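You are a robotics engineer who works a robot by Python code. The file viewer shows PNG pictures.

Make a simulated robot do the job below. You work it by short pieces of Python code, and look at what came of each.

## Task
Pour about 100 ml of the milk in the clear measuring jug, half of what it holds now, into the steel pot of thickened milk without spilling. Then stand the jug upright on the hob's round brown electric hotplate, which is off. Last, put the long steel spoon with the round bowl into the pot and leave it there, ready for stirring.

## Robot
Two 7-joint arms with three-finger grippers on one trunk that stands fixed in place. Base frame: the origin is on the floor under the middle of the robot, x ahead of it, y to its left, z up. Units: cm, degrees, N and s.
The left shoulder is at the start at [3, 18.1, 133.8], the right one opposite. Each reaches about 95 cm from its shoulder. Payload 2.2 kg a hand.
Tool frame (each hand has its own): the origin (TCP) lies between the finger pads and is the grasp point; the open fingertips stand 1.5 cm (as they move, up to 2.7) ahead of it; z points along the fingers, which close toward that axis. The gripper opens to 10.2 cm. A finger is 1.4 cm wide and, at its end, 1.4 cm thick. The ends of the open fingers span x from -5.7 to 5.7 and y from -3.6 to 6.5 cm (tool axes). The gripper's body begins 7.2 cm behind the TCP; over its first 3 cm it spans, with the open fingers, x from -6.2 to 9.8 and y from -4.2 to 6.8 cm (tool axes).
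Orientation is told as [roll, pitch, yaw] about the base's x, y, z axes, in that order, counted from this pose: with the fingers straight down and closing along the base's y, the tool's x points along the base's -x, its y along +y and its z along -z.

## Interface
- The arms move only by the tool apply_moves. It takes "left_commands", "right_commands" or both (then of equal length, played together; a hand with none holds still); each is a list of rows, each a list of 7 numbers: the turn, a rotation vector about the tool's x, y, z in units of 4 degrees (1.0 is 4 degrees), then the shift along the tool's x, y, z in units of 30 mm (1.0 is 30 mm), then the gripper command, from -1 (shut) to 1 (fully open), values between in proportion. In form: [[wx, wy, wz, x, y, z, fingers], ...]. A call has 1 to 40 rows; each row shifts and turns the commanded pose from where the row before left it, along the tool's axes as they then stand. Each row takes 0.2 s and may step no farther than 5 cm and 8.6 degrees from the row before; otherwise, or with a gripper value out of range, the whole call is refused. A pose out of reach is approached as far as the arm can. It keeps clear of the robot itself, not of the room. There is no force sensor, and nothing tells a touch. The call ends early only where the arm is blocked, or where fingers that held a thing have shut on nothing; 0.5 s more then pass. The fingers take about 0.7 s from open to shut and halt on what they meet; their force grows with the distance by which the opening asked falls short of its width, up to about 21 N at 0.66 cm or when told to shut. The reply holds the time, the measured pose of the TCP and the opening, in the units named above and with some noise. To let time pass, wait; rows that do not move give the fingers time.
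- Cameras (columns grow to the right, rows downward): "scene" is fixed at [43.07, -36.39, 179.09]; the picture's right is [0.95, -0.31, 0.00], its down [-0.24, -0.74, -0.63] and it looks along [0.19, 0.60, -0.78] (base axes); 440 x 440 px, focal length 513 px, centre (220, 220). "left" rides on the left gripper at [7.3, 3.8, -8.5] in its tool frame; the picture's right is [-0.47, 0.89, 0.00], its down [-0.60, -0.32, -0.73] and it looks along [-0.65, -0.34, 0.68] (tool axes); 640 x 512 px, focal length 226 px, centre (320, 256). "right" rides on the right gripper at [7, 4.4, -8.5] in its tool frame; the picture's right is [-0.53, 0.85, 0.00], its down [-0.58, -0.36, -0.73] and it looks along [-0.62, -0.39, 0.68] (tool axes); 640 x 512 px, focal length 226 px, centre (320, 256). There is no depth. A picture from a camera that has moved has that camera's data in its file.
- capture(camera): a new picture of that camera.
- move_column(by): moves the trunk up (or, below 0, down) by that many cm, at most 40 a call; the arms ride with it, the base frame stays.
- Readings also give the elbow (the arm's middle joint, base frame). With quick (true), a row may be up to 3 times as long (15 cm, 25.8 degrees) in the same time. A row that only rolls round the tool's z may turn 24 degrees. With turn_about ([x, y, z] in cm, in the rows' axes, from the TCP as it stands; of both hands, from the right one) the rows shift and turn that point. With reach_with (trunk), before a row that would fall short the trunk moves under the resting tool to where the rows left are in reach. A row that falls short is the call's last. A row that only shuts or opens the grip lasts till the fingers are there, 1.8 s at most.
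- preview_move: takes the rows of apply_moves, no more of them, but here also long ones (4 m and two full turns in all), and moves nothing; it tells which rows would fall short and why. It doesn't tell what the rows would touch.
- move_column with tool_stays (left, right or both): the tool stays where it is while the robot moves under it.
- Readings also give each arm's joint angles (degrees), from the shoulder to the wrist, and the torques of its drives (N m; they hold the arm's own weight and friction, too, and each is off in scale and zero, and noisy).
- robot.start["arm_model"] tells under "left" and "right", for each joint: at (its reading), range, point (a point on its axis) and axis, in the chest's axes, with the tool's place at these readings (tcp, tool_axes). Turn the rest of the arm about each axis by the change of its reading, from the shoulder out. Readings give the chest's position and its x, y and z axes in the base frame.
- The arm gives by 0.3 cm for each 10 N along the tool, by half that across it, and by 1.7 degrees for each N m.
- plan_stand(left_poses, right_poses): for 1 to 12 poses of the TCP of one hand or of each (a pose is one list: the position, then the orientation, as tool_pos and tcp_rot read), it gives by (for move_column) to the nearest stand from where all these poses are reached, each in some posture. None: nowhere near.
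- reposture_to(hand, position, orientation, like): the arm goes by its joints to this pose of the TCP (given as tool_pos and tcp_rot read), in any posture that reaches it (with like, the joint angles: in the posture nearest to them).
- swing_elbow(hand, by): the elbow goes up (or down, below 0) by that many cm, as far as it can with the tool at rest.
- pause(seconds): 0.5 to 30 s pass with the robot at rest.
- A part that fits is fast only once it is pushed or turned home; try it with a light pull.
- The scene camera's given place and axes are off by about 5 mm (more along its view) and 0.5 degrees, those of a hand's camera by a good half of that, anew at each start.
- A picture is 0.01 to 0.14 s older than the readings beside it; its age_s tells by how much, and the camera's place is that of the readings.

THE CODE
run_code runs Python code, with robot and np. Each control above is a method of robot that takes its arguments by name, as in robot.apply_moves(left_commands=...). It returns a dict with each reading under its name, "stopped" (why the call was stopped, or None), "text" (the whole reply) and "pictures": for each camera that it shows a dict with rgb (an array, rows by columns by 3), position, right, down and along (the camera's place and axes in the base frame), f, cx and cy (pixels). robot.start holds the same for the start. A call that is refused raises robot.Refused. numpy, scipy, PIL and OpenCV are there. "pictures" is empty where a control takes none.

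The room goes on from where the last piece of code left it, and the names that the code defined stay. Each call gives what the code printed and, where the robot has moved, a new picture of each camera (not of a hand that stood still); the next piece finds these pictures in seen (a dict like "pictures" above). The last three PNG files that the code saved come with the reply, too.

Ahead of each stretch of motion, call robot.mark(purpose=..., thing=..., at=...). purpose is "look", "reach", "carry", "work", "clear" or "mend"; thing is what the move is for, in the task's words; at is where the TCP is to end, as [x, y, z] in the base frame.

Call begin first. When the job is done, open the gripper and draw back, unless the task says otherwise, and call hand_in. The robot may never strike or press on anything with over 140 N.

Request:
begin()

```text
The code runs in /workdir/runs/start0.
time_s: 0.0
left_tool_pos: [35.04, 34.8, 135.23]
left_tcp_rot: [0.0, 0.1, 0.0]
left_width: 10.01
left_joint angles: [12.6, -17.9, 19.7, 107.5, -21.2, 67.6, -5.1]
left_joint torques: [-2.07, -8.29, -10.81, -8.37, -0.01, 0.05, 0.0]
left_elbow: [1.72, 30.64, 168.05]
right_tool_pos: [49.15, -4.4, 130.98]
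right_tcp_rot: [0.0, 0.1, 0.0]
right_width: 9.97
right_joint angles: [-23.3, 16.1, 20.0, 88.6, -20.4, 64.9, 33.6]
right_joint torques: [-5.49, -15.41, -13.67, -7.32, 0.01, -0.04, 0.01]
right_elbow: [20.47, -21.57, 165.23]
trunk travel left (down, up): [-42.2, 11.8]
chest position: [0.35, 0.05, 133.68]
chest axes: [[1.0, 0.0, -0.0022], [0.0, 1.0, -0.0009], [0.0022, 0.0009, 1.0]]
at 0 s; pictures: scene, right, left
```

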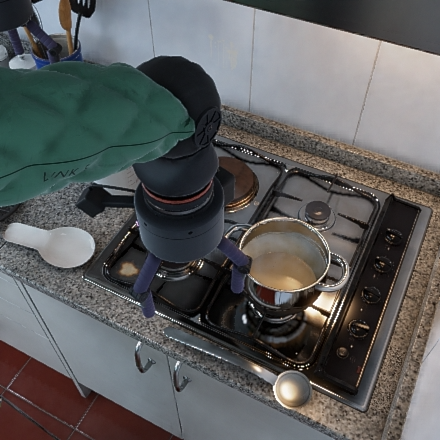

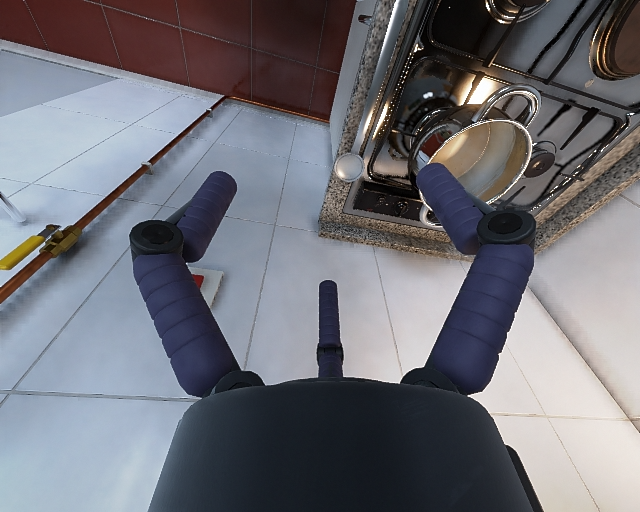

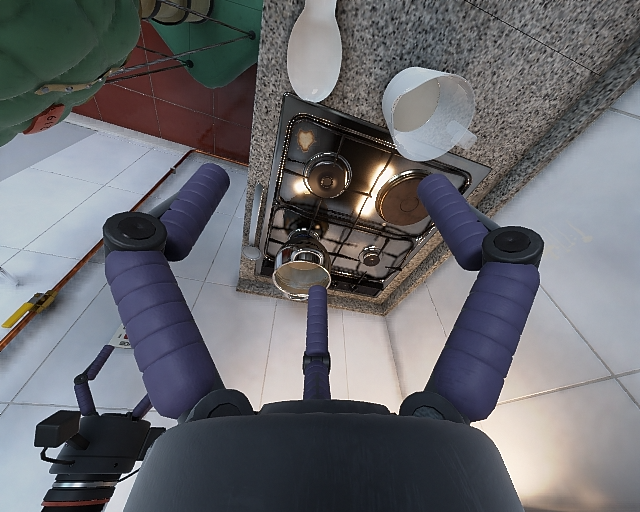

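```python
import numpy as np, cv2, json
from PIL import Image
s=robot.start
for k,v in s.items():
    if k!='pictures': print(k,v)
for c,p in s['pictures'].items():
    print(c,{k:v for k,v in p.items() if k!='rgb'},p['rgb'].shape)
    im=Image.fromarray(p['rgb']); im.resize((im.width*2+ (440 if c=='scene' else 0),im.height*2+(440 if c=='scene' else 0)),Image.LANCZOS).save(f'{c}0.png')
```

```text
stopped None
text time_s: 0.0
left_tool_pos: [35.04, 34.8, 135.23]
left_tcp_rot: [0.0, 0.1, 0.0]
left_width: 10.01
left_joint angles: [12.6, -17.9, 19.7, 107.5, -21.2, 67.6, -5.1]
left_joint torques: [-2.07, -8.29, -10.81, -8.37, -0.01, 0.05, 0.0]
left_elbow: [1.72, 30.64, 168.05]
right_tool_pos: [49.15, -4.4, 130.98]
right_tcp_rot: [0.0, 0.1, 0.0]
right_width: 9.97
right_joint angles: [-23.3, 16.1, 20.0, 88.6, -20.4, 64.9, 33.6]
right_joint torques: [-5.49, -15.41, -13.67, -7.32, 0.01, -0.04, 0.01]
right_elbow: [20.47, -21.57, 165.23]
trunk travel left (down, up): [-42.2, 11.8]
chest position: [0.35, 0.05, 133.68]
chest axes: [[1.0, 0.0, -0.0022], [0.0, 1.0, -0.0009], [0.0022, 0.0009, 1.0]]
time_s 0.0
left_tool_pos [35.04, 34.8, 135.23]
left_tcp_rot [0.0, 0.1, 0.0]
left_width 10.01
left_joint angles [12.6, -17.9, 19.7, 107.5, -21.2, 67.6, -5.1]
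left_joint torques [-2.07, -8.29, -10.81, -8.37, -0.01, 0.05, 0.0]
left_elbow [1.72, 30.64, 168.05]
right_tool_pos [49.15, -4.4, 130.98]
right_tcp_rot [0.0, 0.1, 0.0]
right_width 9.97
right_joint angles [-23.3, 16.1, 20.0, 88.6, -20.4, 64.9, 33.6]
right_joint torques [-5.49, -15.41, -13.67, -7.32, 0.01, -0.04, 0.01]
right_elbow [20.47, -21.57, 165.23]
trunk travel left (down, up) [-42.2, 11.8]
chest position [0.35, 0.05, 133.68]
chest axes [[1.0, 0.0, -0.0022], [0.0, 1.0, -0.0009], [0.0022, 0.0009, 1.0]]
arm_model {'left': {'at': [12.64, -17.95, 19.69, 107.45, -21.2, 67.62, -5.07], 'range': [[-129.0, 129.0], [-84.0, 118.0], [-26.0, 95.0], [2.0, 147.0], [-164.0, 164.0], [-115.0, 115.0], [-172.0, 172.0]], 'point': [[2.74, 12.28, -15.58], [2.7, 18.01, 0.16], [-2.96, 22.92, 17.31], [1.26, 30.18, 34.47], [12.67, 32.57, 33.57], [34.35, 34.49, 24.7], [34.37, 34.49, 17.7]], 'axis': [[-0.0021, 0.3421, 0.9397], [-0.2181, 0.9169, -0.3343], [-0.2181, 0.9169, -0.3343], [-0.2181, 0.9169, -0.3343], [-0.9224, -0.0817, 0.3776], [-0.088, 0.9961, 0.0006], [-0.0033, -0.0008, 1.0]], 'slides': [False, False, False, False, False, False, False], 'tcp': [34.43, 34.51, 1.85], 'tool_axes': [[-1.0, 0.0004, -0.0033], [0.0004, 1.0, 0.0009], [0.0033, 0.0008, -1.0]]}, 'right': {'at': [-23.26, 16.08, 20.0, 88.62, -20.38, 64.89, 33.58], 'range': [[-129.0, 129.0], [-84.0, 118.0], [-26.0, 95.0], [2.0, 147.0], [-164.0, 164.0], [-115.0, 115.0], [-172.0, 172.0]], 'point': [[2.74, -12.48, -15.61], [2.7, -18.24, 0.12], [7.43, -22.5, 17.73], [20.35, -21.7, 31.78], [30.69, -16.44, 30.35], [48.47, -4.67, 20.45], [48.49, -4.66, 13.45]], 'axis': [[0.0021, 0.3437, -0.9391], [-0.3956, 0.8627, 0.3149], [-0.3956, 0.8627, 0.3149], [-0.3956, 0.8627, 0.3149], [0.7563, 0.5006, -0.4213], [-0.5523, 0.8336, -0.001], [0.0034, 0.001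, -1.0]], 'slides': [False, False, False, False, False, False, False], 'tcp': [48.54, -4.65, -2.4], 'tool_axes': [[-1.0, 0.0009, -0.0034], [0.0009, 1.0, 0.001], [0.0034, 0.001, -1.0]]}}
scene {'position': array([ 43.07, -36.39, 179.09]), 'right': array([ 0.9523, -0.3052,  0.    ]), 'down': array([-0.2376, -0.7412, -0.6279]), 'along': array([ 0.1917,  0.5979, -0.7783]), 'f': 513.0, 'cx': 220.0, 'cy': 220.0, 'age_s': 0.118} (440, 440, 3)
right {'position': array([ 4.2110e+01, -1.2000e-01,  1.3945e+02]), 'right': array([0.5348, 0.845 , 0.001 ]), 'down': array([ 0.5772, -0.3662,  0.7299]), 'along': array([ 0.6171, -0.3897, -0.6836]), 'f': 225.9, 'cx': 320.0, 'cy': 256.0, 'age_s': 0.053} (512, 640, 3)
left {'position': array([ 27.71,  38.52, 143.78]), 'right': array([ 0.4663,  0.8847, -0.0009]), 'down': array([ 0.6039, -0.3176,  0.731 ]), 'along': array([ 0.6464, -0.3414, -0.6823]), 'f': 225.9, 'cx': 320.0, 'cy': 256.0, 'age_s': 0.047} (512, 640, 3)
at 0 s; pictures: scene0.png, right0.png, left0.png
```

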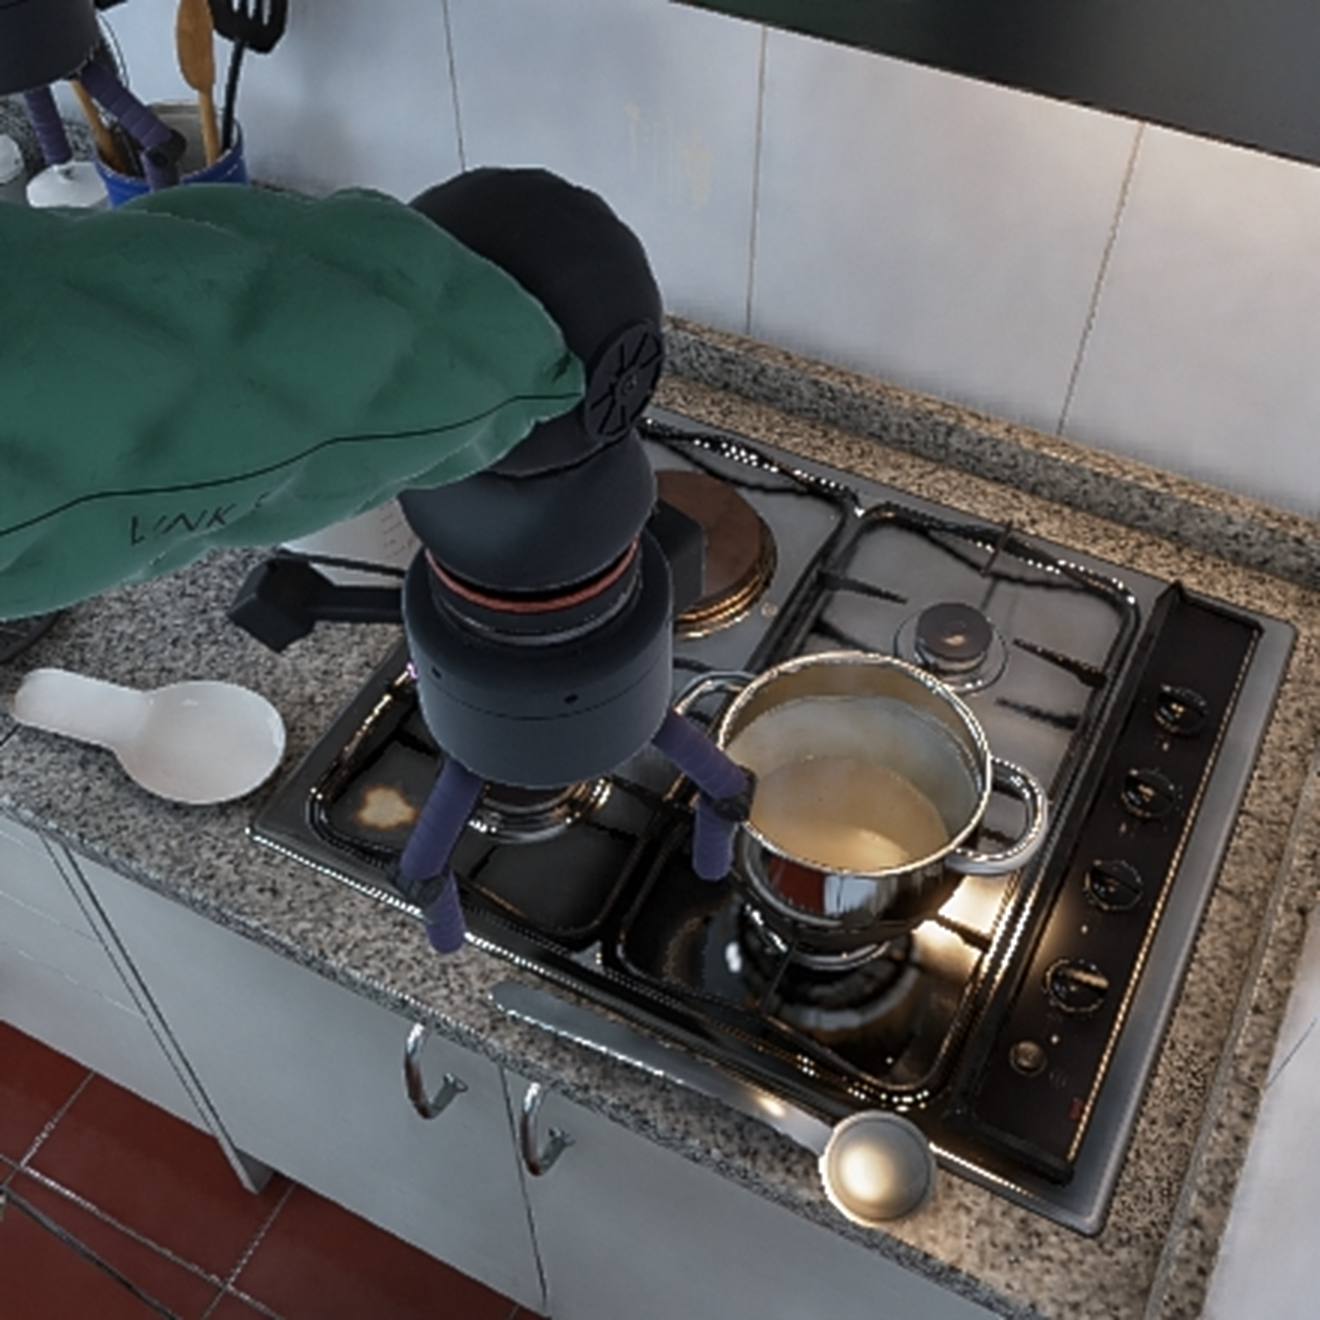

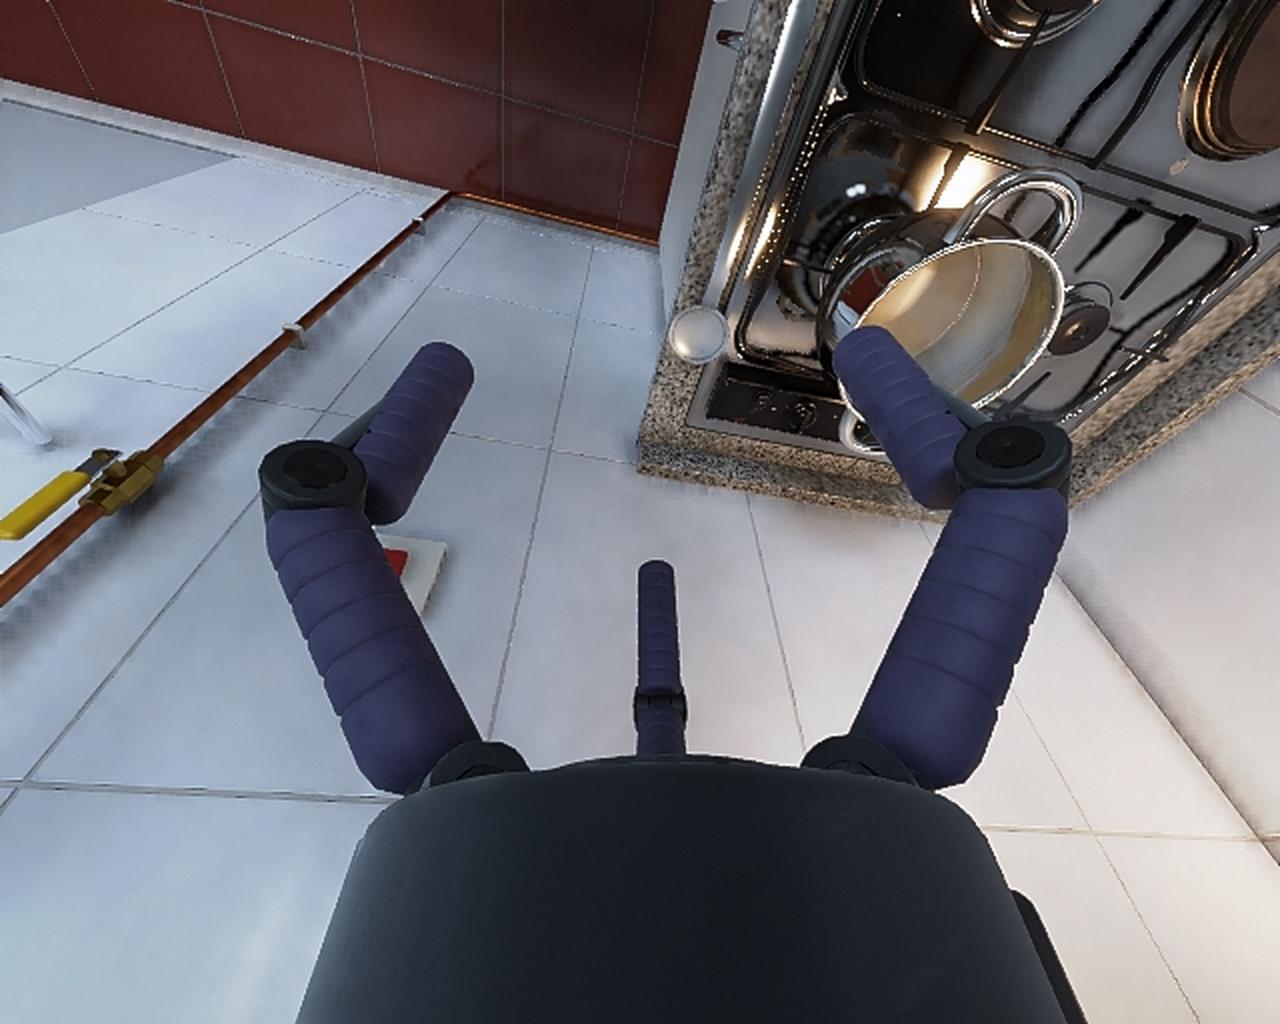

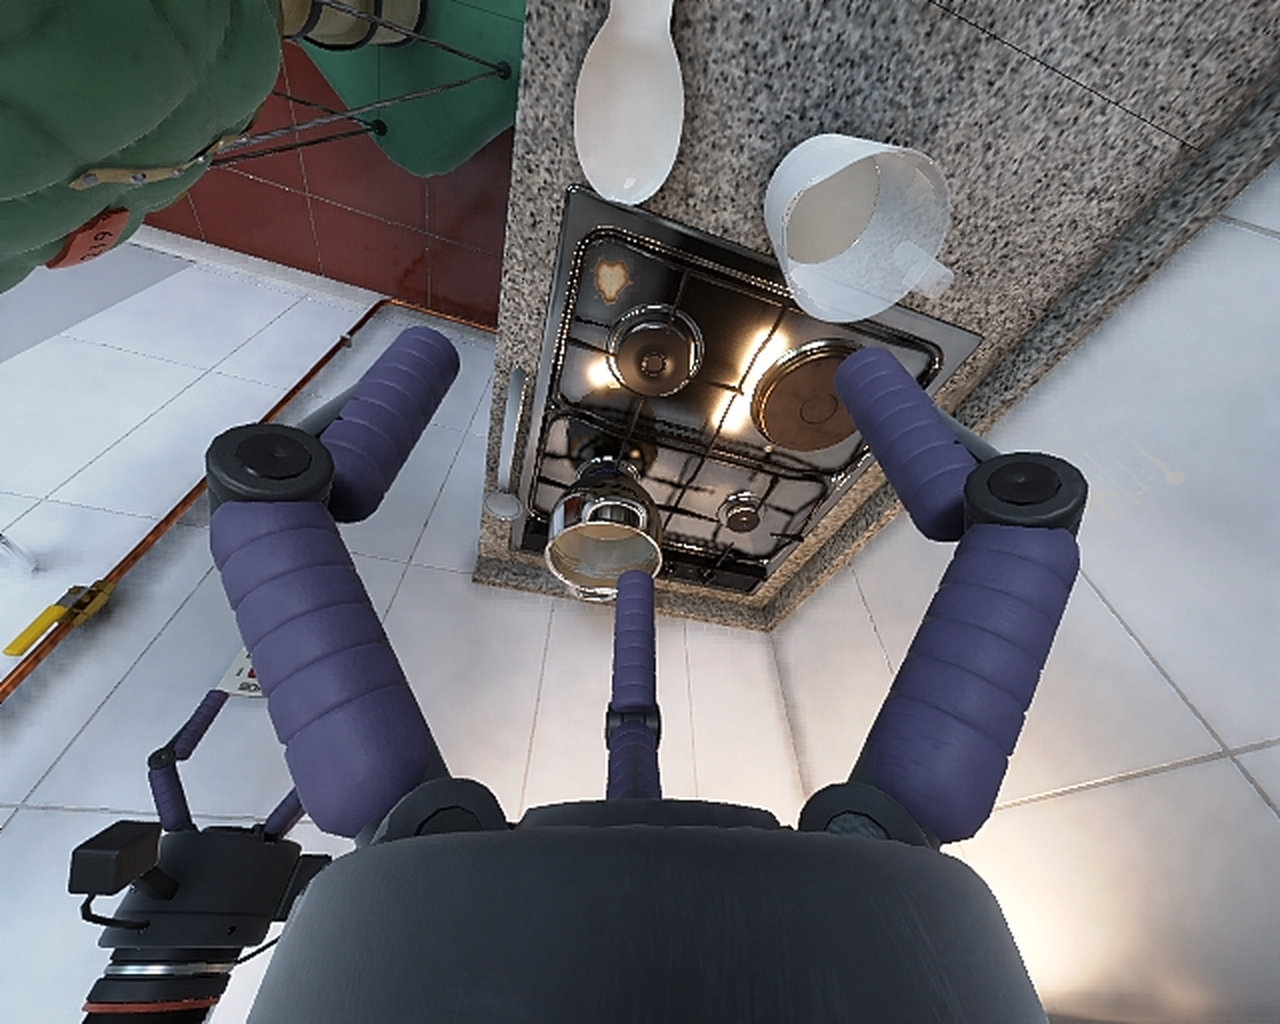

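```python
from scipy.spatial.transform import Rotation as Ro
P0=s['pictures']
def ray(p,u,v):
    d=np.array(p['along'])+np.array(p['right'])*(u-p['cx'])/p['f']+np.array(p['down'])*(v-p['cy'])/p['f']
    return np.array(p['position'],float),d/np.linalg.norm(d)
def proj(p,X):
    X=np.array(X,float)-p['position']
    z=X@p['along']
    return np.stack([p['cx']+p['f']*(X@p['right'])/z,p['cy']+p['f']*(X@p['down'])/z],-1)
def onz(p,u,v,z):
    o,d=ray(p,u,v); return o+d*(z-o[2])/d[2]
def tri(*obs):
    A=np.zeros((3,3));b=np.zeros(3);rs=[]
    for p,u,v in obs:
        o,d=ray(p,u,v);M=np.eye(3)-np.outer(d,d);A+=M;b+=M@o;rs.append((o,M))
    X=np.linalg.solve(A,b)
    return X.round(2),[round(float(np.linalg.norm(M@(X-o))),2) for o,M in rs]
def crop(p,x0,y0,x1,y1,k,name,grid=20,pts=None,gamma=1.0):
    a=p['rgb'][y0:y1,x0:x1]
    if gamma!=1.0: a=(255*(a/255.)**gamma).astype(np.uint8)
    a=cv2.resize(a,None,fx=k,fy=k,interpolation=cv2.INTER_CUBIC).copy()
    if grid:
        for x in range((x0//grid+1)*grid,x1,grid):
            X=int((x-x0)*k); cv2.line(a,(X,0),(X,8),(255,255,0),1); cv2.putText(a,str(x),(X-12,20),0,0.4,(255,255,0),1)
            for y in range((y0//grid+1)*grid,y1,grid):
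                Y=int((y-y0)*k); cv2.circle(a,(X,Y),1,(255,255,0),-1)
        for y in range((y0//grid+1)*grid,y1,grid):
            Y=int((y-y0)*k); cv2.line(a,(0,Y),(8,Y),(255,255,0),1); cv2.putText(a,str(y),(10,Y+4),0,0.4,(255,255,0),1)
    if pts is not None:
        for q in np.array(pts).reshape(-1,2):
            if np.all(np.isfinite(q)) and abs(q).max()<5000: cv2.circle(a,(int((q[0]-x0)*k),int((q[1]-y0)*k)),1,(255,0,0),-1)
    Image.fromarray(a).save(name)
crop(P0['left'],360,50,500,180,8,'a.png',10)
crop(P0['left'],220,80,500,330,4,'b.png')
crop(P0['scene'],140,200,400,430,5,'c.png')
L0,R0,S0=P0['left'],P0['right'],P0['scene']
print('hob FL',tri((S0,83,277),(L0,285,92.5)))
print('hob FR',tri((S0,366,412),(R0,343,212),(L0,254,276)))
print('spoon bowl',tri((S0,292,389),(R0,349,167.5),(L0,252,253)))
print('burner',tri((S0,317,212),(R0,540,164),(L0,371,259)))
```

```text
hob FL (array([33.76, 27.2 , 88.83]), [0.17, 0.17])
hob FR (array([ 76.01, -15.17,  90.06]), [0.68, 1.13, 0.72])
spoon bowl (array([65.65, -7.77, 90.21]), [0.6, 0.66, 0.53])
burner (array([85.99, 27.34, 91.76]), [0.84, 0.79, 0.31])
at 0 s; pictures: a.png, b.png, c.png
```

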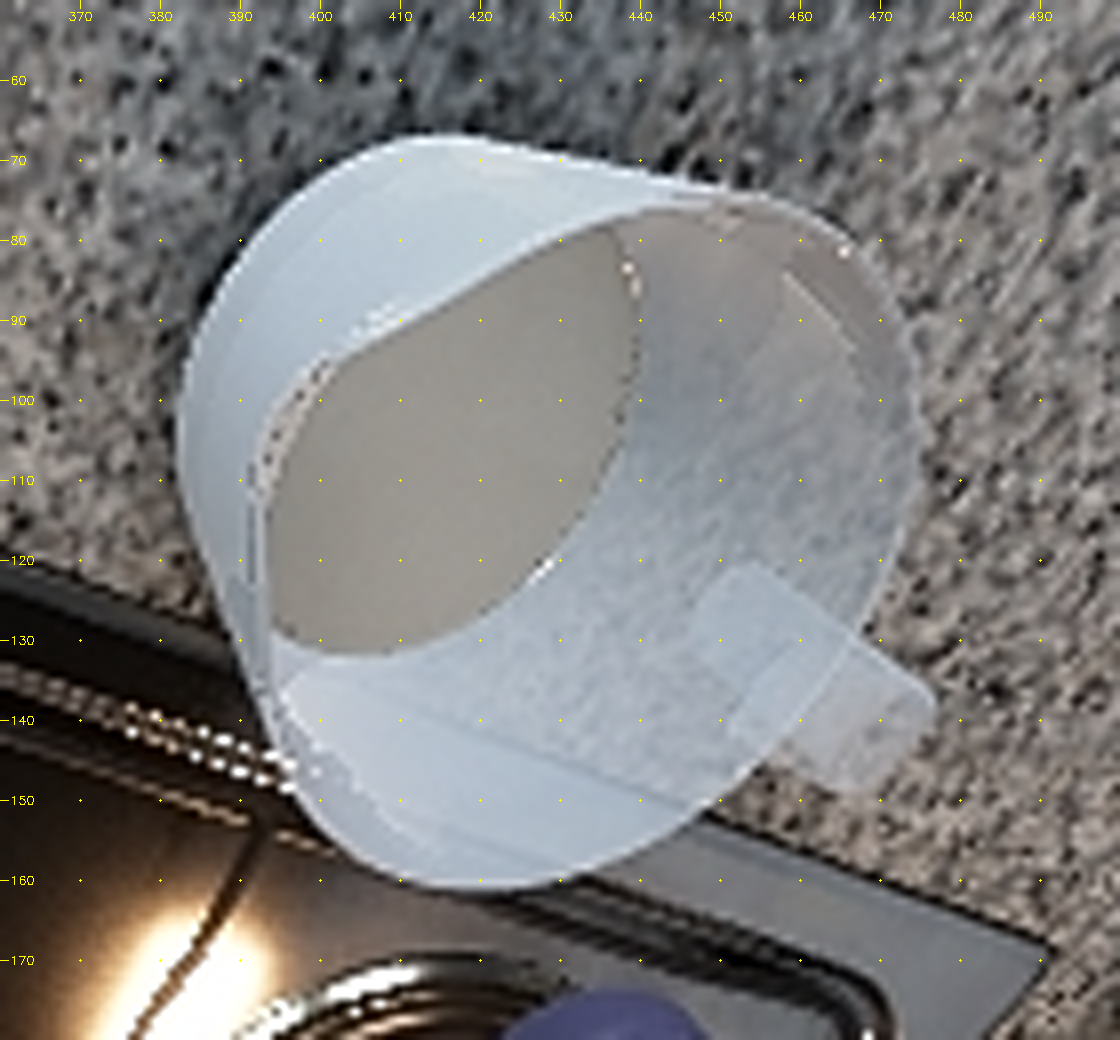

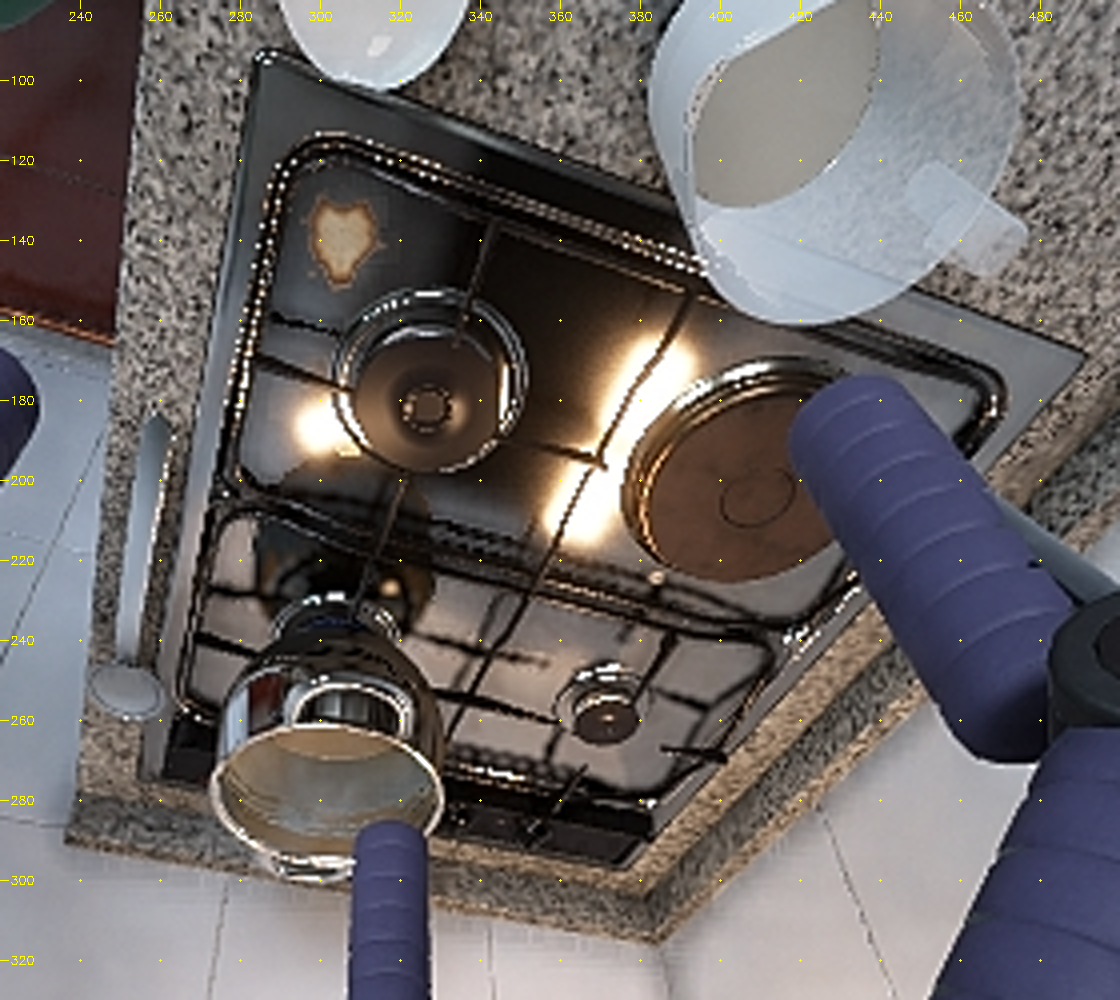

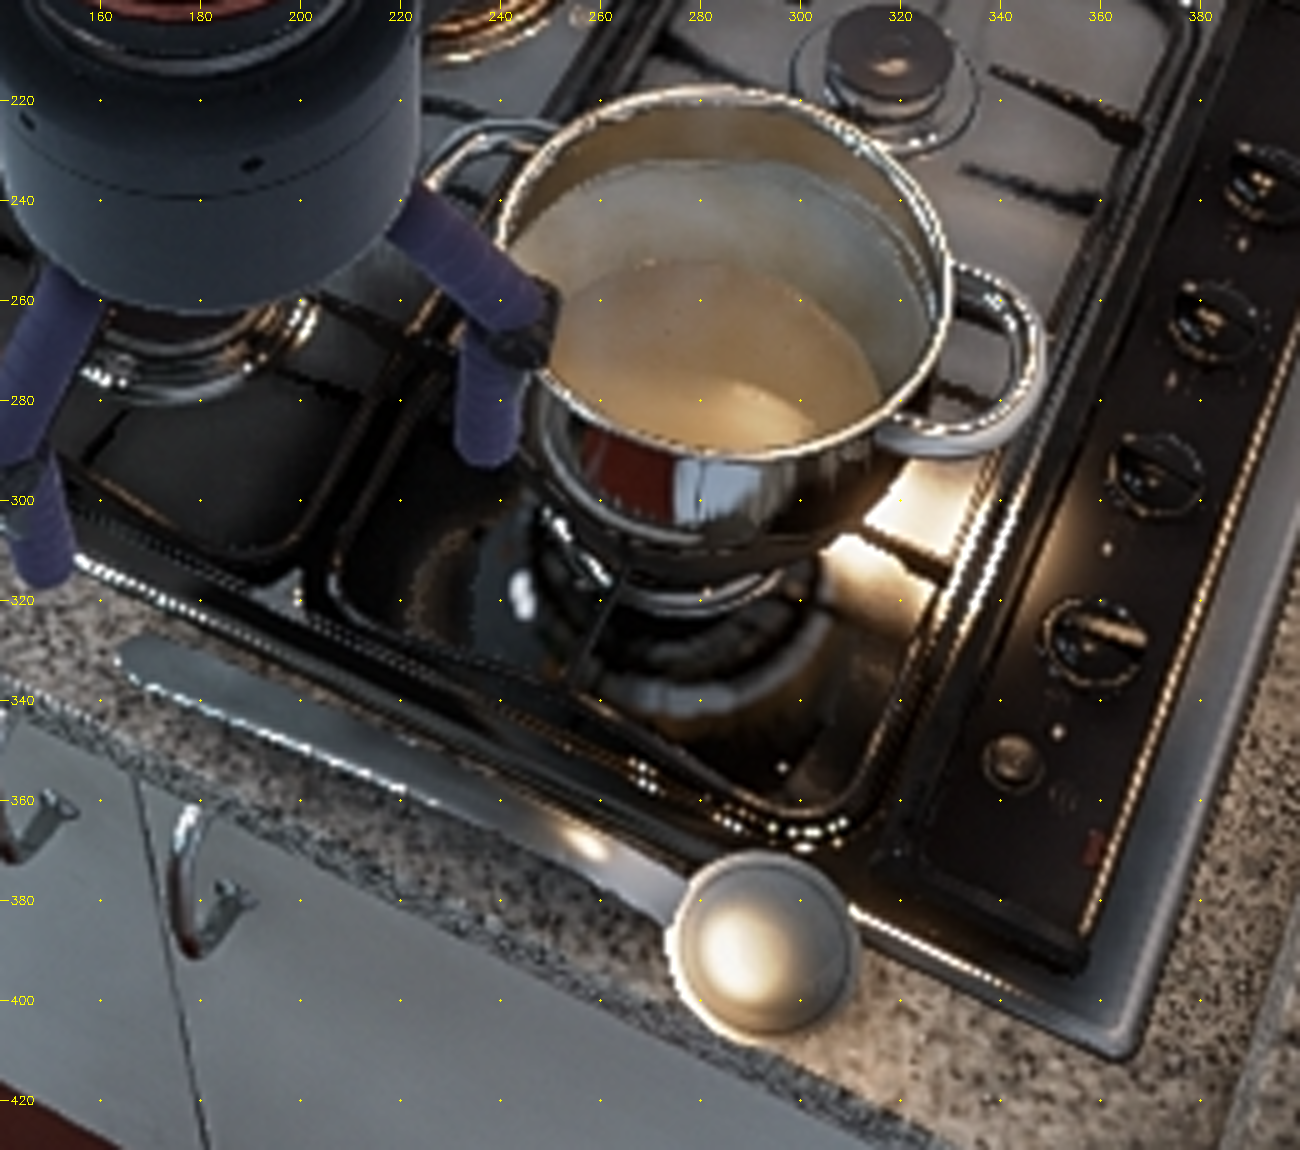

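```python
def cap(c,n=6):
    ps=[robot.capture(camera=c)['pictures'][c] for i in range(n)]
    p=dict(ps[-1]); p['rgb']=np.mean([q['rgb'] for q in ps],0).round().astype(np.uint8)
    for k in ('position','right','down','along'): p[k]=np.mean([q[k] for q in ps],0)
    return p
L0=cap('left');R0=cap('right');S0=cap('scene')
crop(L0,360,50,500,180,8,'a.png',10)
crop(R0,300,0,640,280,4,'b.png')
crop(S0,60,130,200,260,8,'c.png',10)
print(L0['position'],R0['position'])
```

```text
[ 27.71  38.52 143.78] [ 4.2110e+01 -1.2000e-01  1.3945e+02]
at 0 s; pictures: a.png, b.png, c.png
```

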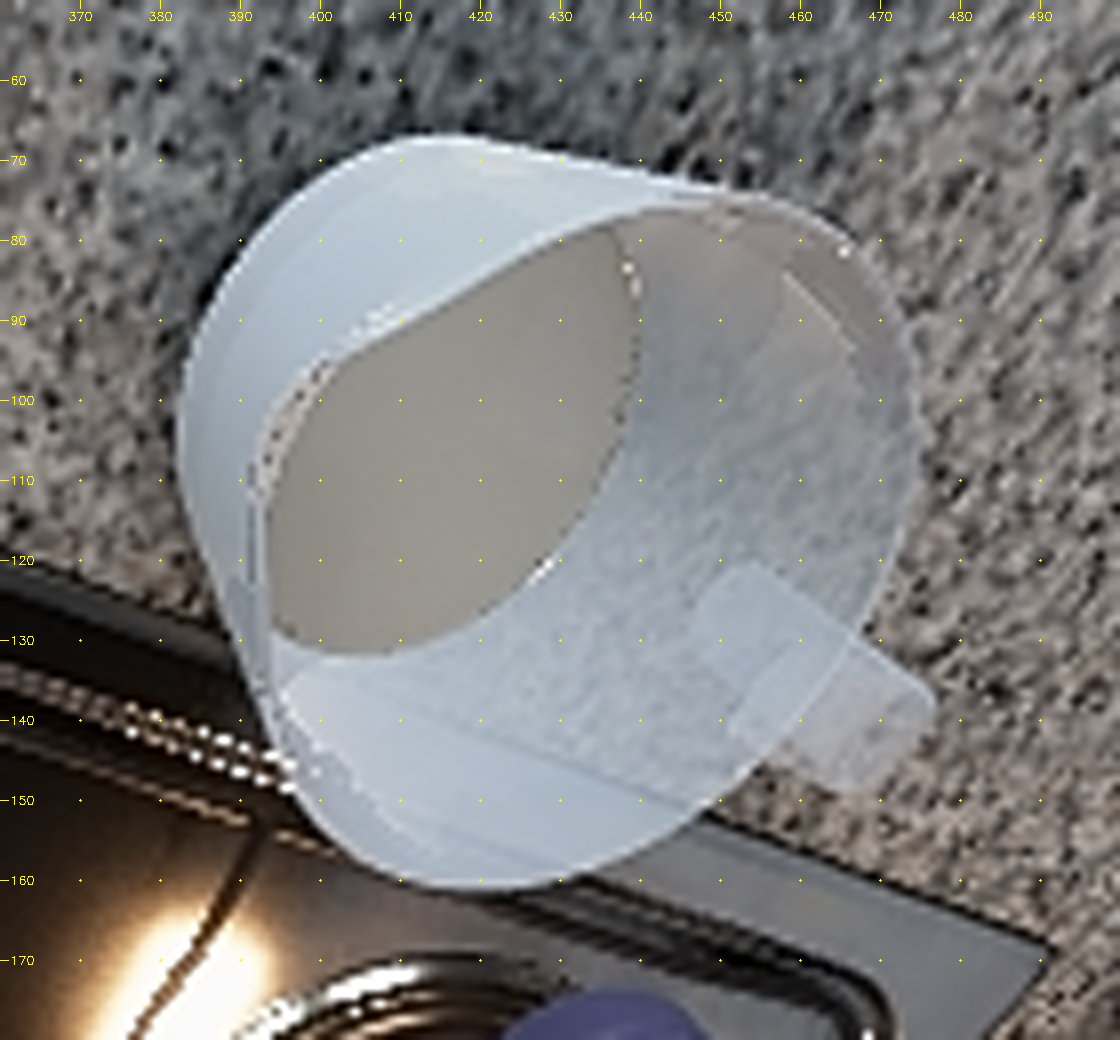

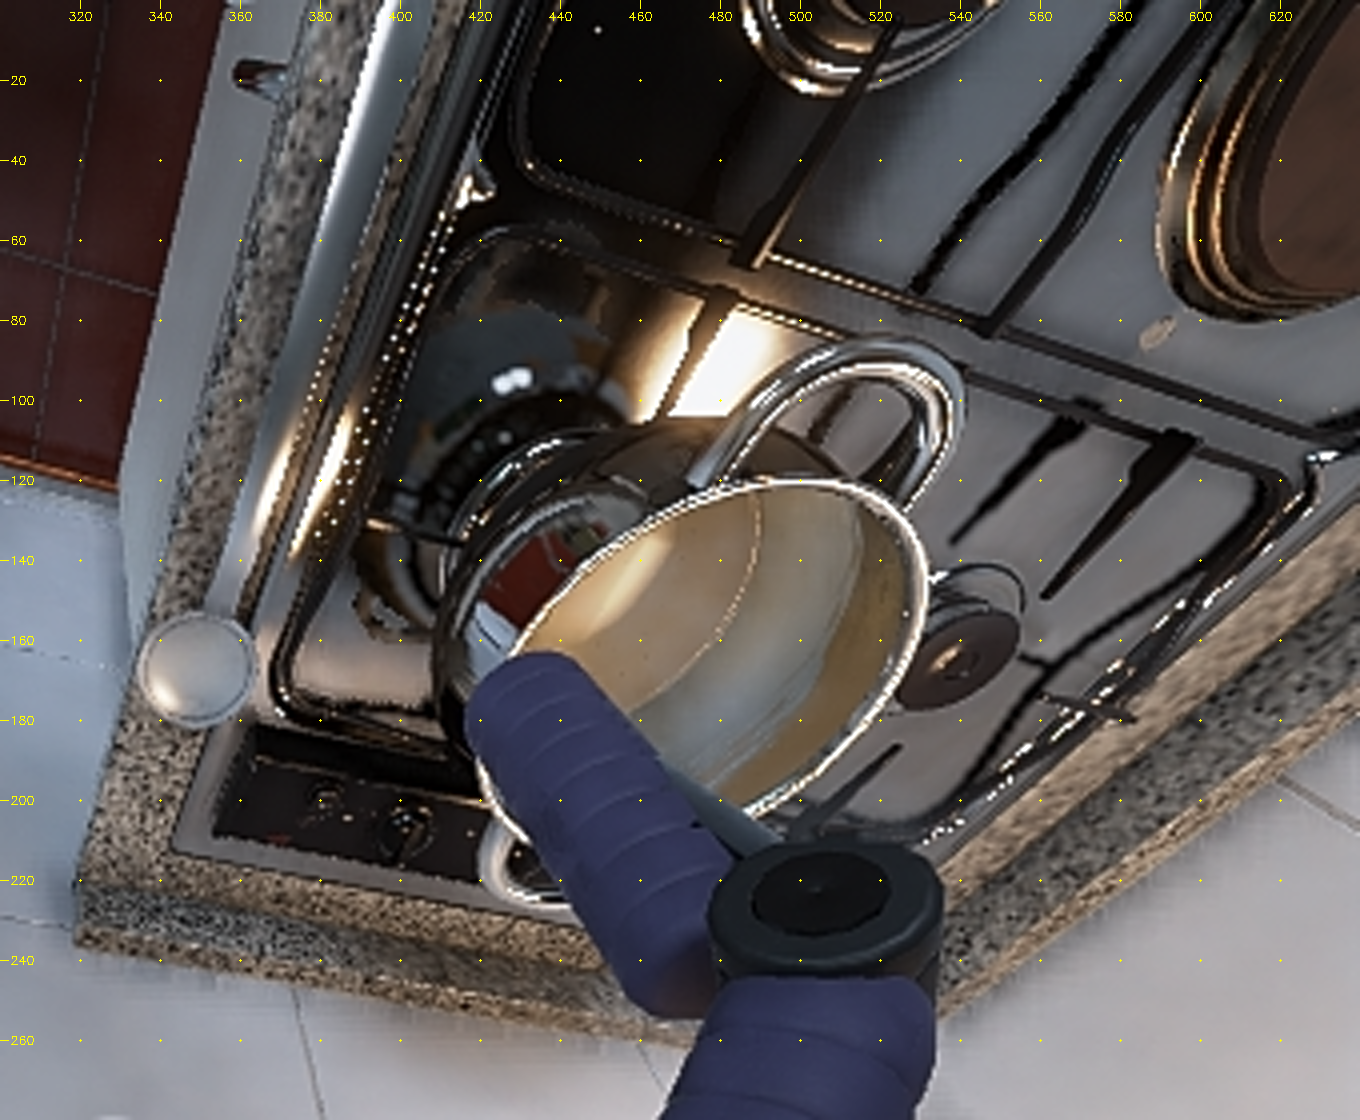

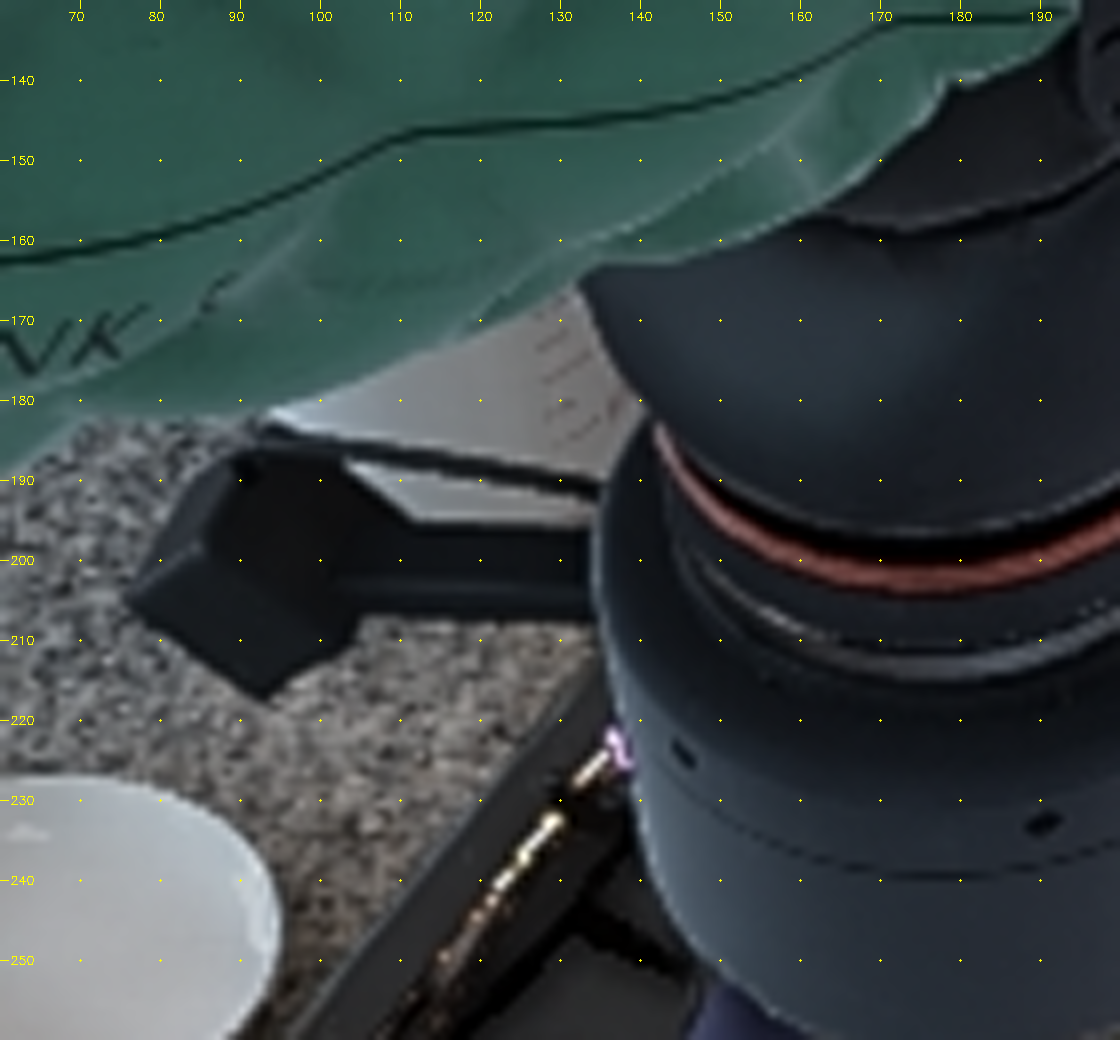

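```python
from scipy.optimize import least_squares
np.set_printoptions(precision=2,suppress=True,linewidth=160)
def circres(p,pts,c,r):
    return [np.linalg.norm(onz(p,u,v,c[2])[:2]-np.array(c[:2]))-r for u,v in pts]
def circ(c,r,n=120):
    t=np.linspace(0,2*np.pi,n); return np.array(c)+np.stack([r*np.cos(t),r*np.sin(t),0*t],1)
base=[(382.3,100),(384,93),(390,81),(400,71.5),(408,67.5),(415,66.5),(382.5,110)]
rim=[(450,74),(460,77),(468,84),(473,93),(475,104),(473,117),(468,129),(455,145),(448,151),(435,158),(420,161),(408,158.5),(400,152),(394,140)]
milk=[(436,78),(439.5,88),(439.5,100),(435,112),(428,121),(420,127.5),(410,131.5),(400,131.5),(394,128.5)]
for z0 in (89,90):
  for nm,pts,zs in (('base',base,[z0]),('milk',milk,[z0+2,z0+3,z0+4]),('rim',rim,[z0+10,z0+12,z0+14,z0+16])):
    for z in zs:
        r=least_squares(lambda x:circres(L0,pts,[x[0],x[1],z],x[2]),[45,50,5]); print(nm,z,r.x,np.abs(r.fun).max().round(2))
potS=[(240.5,247),(245,234),(258,223),(280,218),(300,221),(318,232),(329,254),(326,272),(315,284),(300,290),(285,291.5),(265,287),(250,277)]
potR=[(428,161),(444,142),(460,131),(480,122),(500,120),(520,125),(530,140),(530,155),(523,175),(505,193),(488,203),(421,195),(429,209)]
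potL=[(273,277),(278,268),(290,262),(305,261.5),(320,266),(330,278),(326,289),(282,292),(295,296.5)]
r=least_squares(lambda x:circres(S0,potS,x[:3],x[3])+circres(R0,potR,x[:3],x[3])+circres(L0,potL,x[:3],x[3]),[68,10,104,8]);print('pot',r.x,r.fun)
for p,pts in ((S0,potS),(R0,potR),(L0,potL)):
    q=least_squares(lambda x:circres(p,pts,[x[0],x[1],r.x[2]],x[2]),[68,10,8]);print(q.x,np.abs(q.fun).max())
```

```text
base 89 [46.38 48.72  5.06] 0.02
milk 91 [47.07 49.04  5.15] 0.06
milk 92 [46.7  48.84  5.06] 0.06
milk 93 [46.33 48.64  4.96] 0.06
rim 99 [48.78 50.02  6.79] 0.11
rim 101 [47.84 49.5   6.49] 0.1
rim 103 [46.9  48.99  6.18] 0.1
rim 105 [45.96 48.48  5.88] 0.09
base 90 [46.03 48.53  4.96] 0.02
milk 92 [46.7  48.84  5.06] 0.06
milk 93 [46.33 48.64  4.96] 0.06
milk 94 [45.97 48.44  4.86] 0.05
rim 100 [48.31 49.76  6.64] 0.1
rim 102 [47.37 49.25  6.34] 0.1
rim 104 [46.43 48.73  6.03] 0.09
rim 106 [45.49 48.22  5.73] 0.09
pot [ 69.77  10.14 105.75   7.99] [-0.36 -0.42 -0.63 -0.81 -0.66 -0.44 -0.15  0.23  0.42  0.43  0.49  0.48  0.36 -0.3   0.06  0.16  0.35  0.35  0.51  0.5   0.49  0.67  0.15 -0.51 -1.01 -0.94
 -0.46 -0.48 -0.23 -0.17  0.04  0.26  0.48  0.41  0.73]
[69.58  9.53  7.86] 0.1457329280436932
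[69.46 10.88  7.83] 0.35475549882053503
[70.33 10.15  8.15] 0.2616508196942764
at 0 s; pictures: none, as the robot has not moved
```

```python
for nm,(u,v) in dict(spout=(396,100),h1=(477,138),h2=(467,149),h3=(461,129.5),h4=(450.5,141)).items():
    for z in (104.5,103): 
        X=onz(L0,u,v,z); d=X[:2]-[46.2,48.6]; print(nm,X,np.linalg.norm(d).round(2),np.degrees(np.arctan2(d[1],d[0])).round(1))
for nm,(u,v) in dict(b1=(455,120),b2=(446,130)).items():
    for z in (98,96,94,92): 
        X=onz(L0,u,v,z); d=X[:2]-[46.2,48.6]; print(nm,X,np.linalg.norm(d).round(2),np.degrees(np.arctan2(d[1],d[0])).round(1))
print('spoon end',tri((S0,163.5,330),(L0,259,183.5)))
print('hotplate',[onz(L0,409.5,202.5,z) for z in (91,92,93)])
print('right fingers', tri((S0,237.5,290),(L0,149,398)), tri((S0,148.5,314),(L0,108,348)))
crop(L0,20,330,180,512,6,'a.png',10)
crop(S0,120,200,270,330,8,'b.png',10,gamma=0.7)
crop(S0,150,310,320,420,8,'c.png',10,gamma=0.8)
```

```text
spout [ 40.49  44.33 104.5 ] 7.13 -143.2
spout [ 40.97  44.55 103.  ] 6.61 -142.2
h1 [ 51.87  54.73 104.5 ] 8.35 47.2
h1 [ 52.8   55.35 103.  ] 9.44 45.6
h2 [ 53.05  53.2  104.5 ] 8.25 33.9
h2 [ 54.01  53.77 103.  ] 9.37 33.5
h3 [ 49.26  52.5  104.5 ] 4.96 51.8
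h3 [ 50.09  53.03 103.  ] 5.89 48.8
h4 [ 50.36  50.86 104.5 ] 4.73 28.5
h4 [ 51.23  51.33 103.  ] 5.72 28.5
b1 [50.6  53.95 98.  ] 6.93 50.6
b1 [51.6  54.63 96.  ] 8.09 48.1
b1 [52.6 55.3 94. ] 9.27 46.3
b1 [53.6  55.97 92.  ] 10.45 44.9
b2 [51.62 52.34 98.  ] 6.59 34.6
b2 [52.67 52.94 96.  ] 7.79 33.9
b2 [53.71 53.55 94.  ] 9.0 33.4
b2 [54.76 54.15 92.  ] 10.2 33.0
spoon end (array([46.83, 10.11, 89.44]), [0.25, 0.25])
hotplate [array([70.15, 43.72, 91.  ]), array([69.35, 43.62, 92.  ]), array([68.54, 43.52, 93.  ])]
right fingers (array([ 53.94, -10.61, 134.42]), [1.04, 1.04]) (array([ 44.04,  -8.55, 129.88]), [0.12, 0.12])
at 0 s; pictures: a.png, b.png, c.png
```

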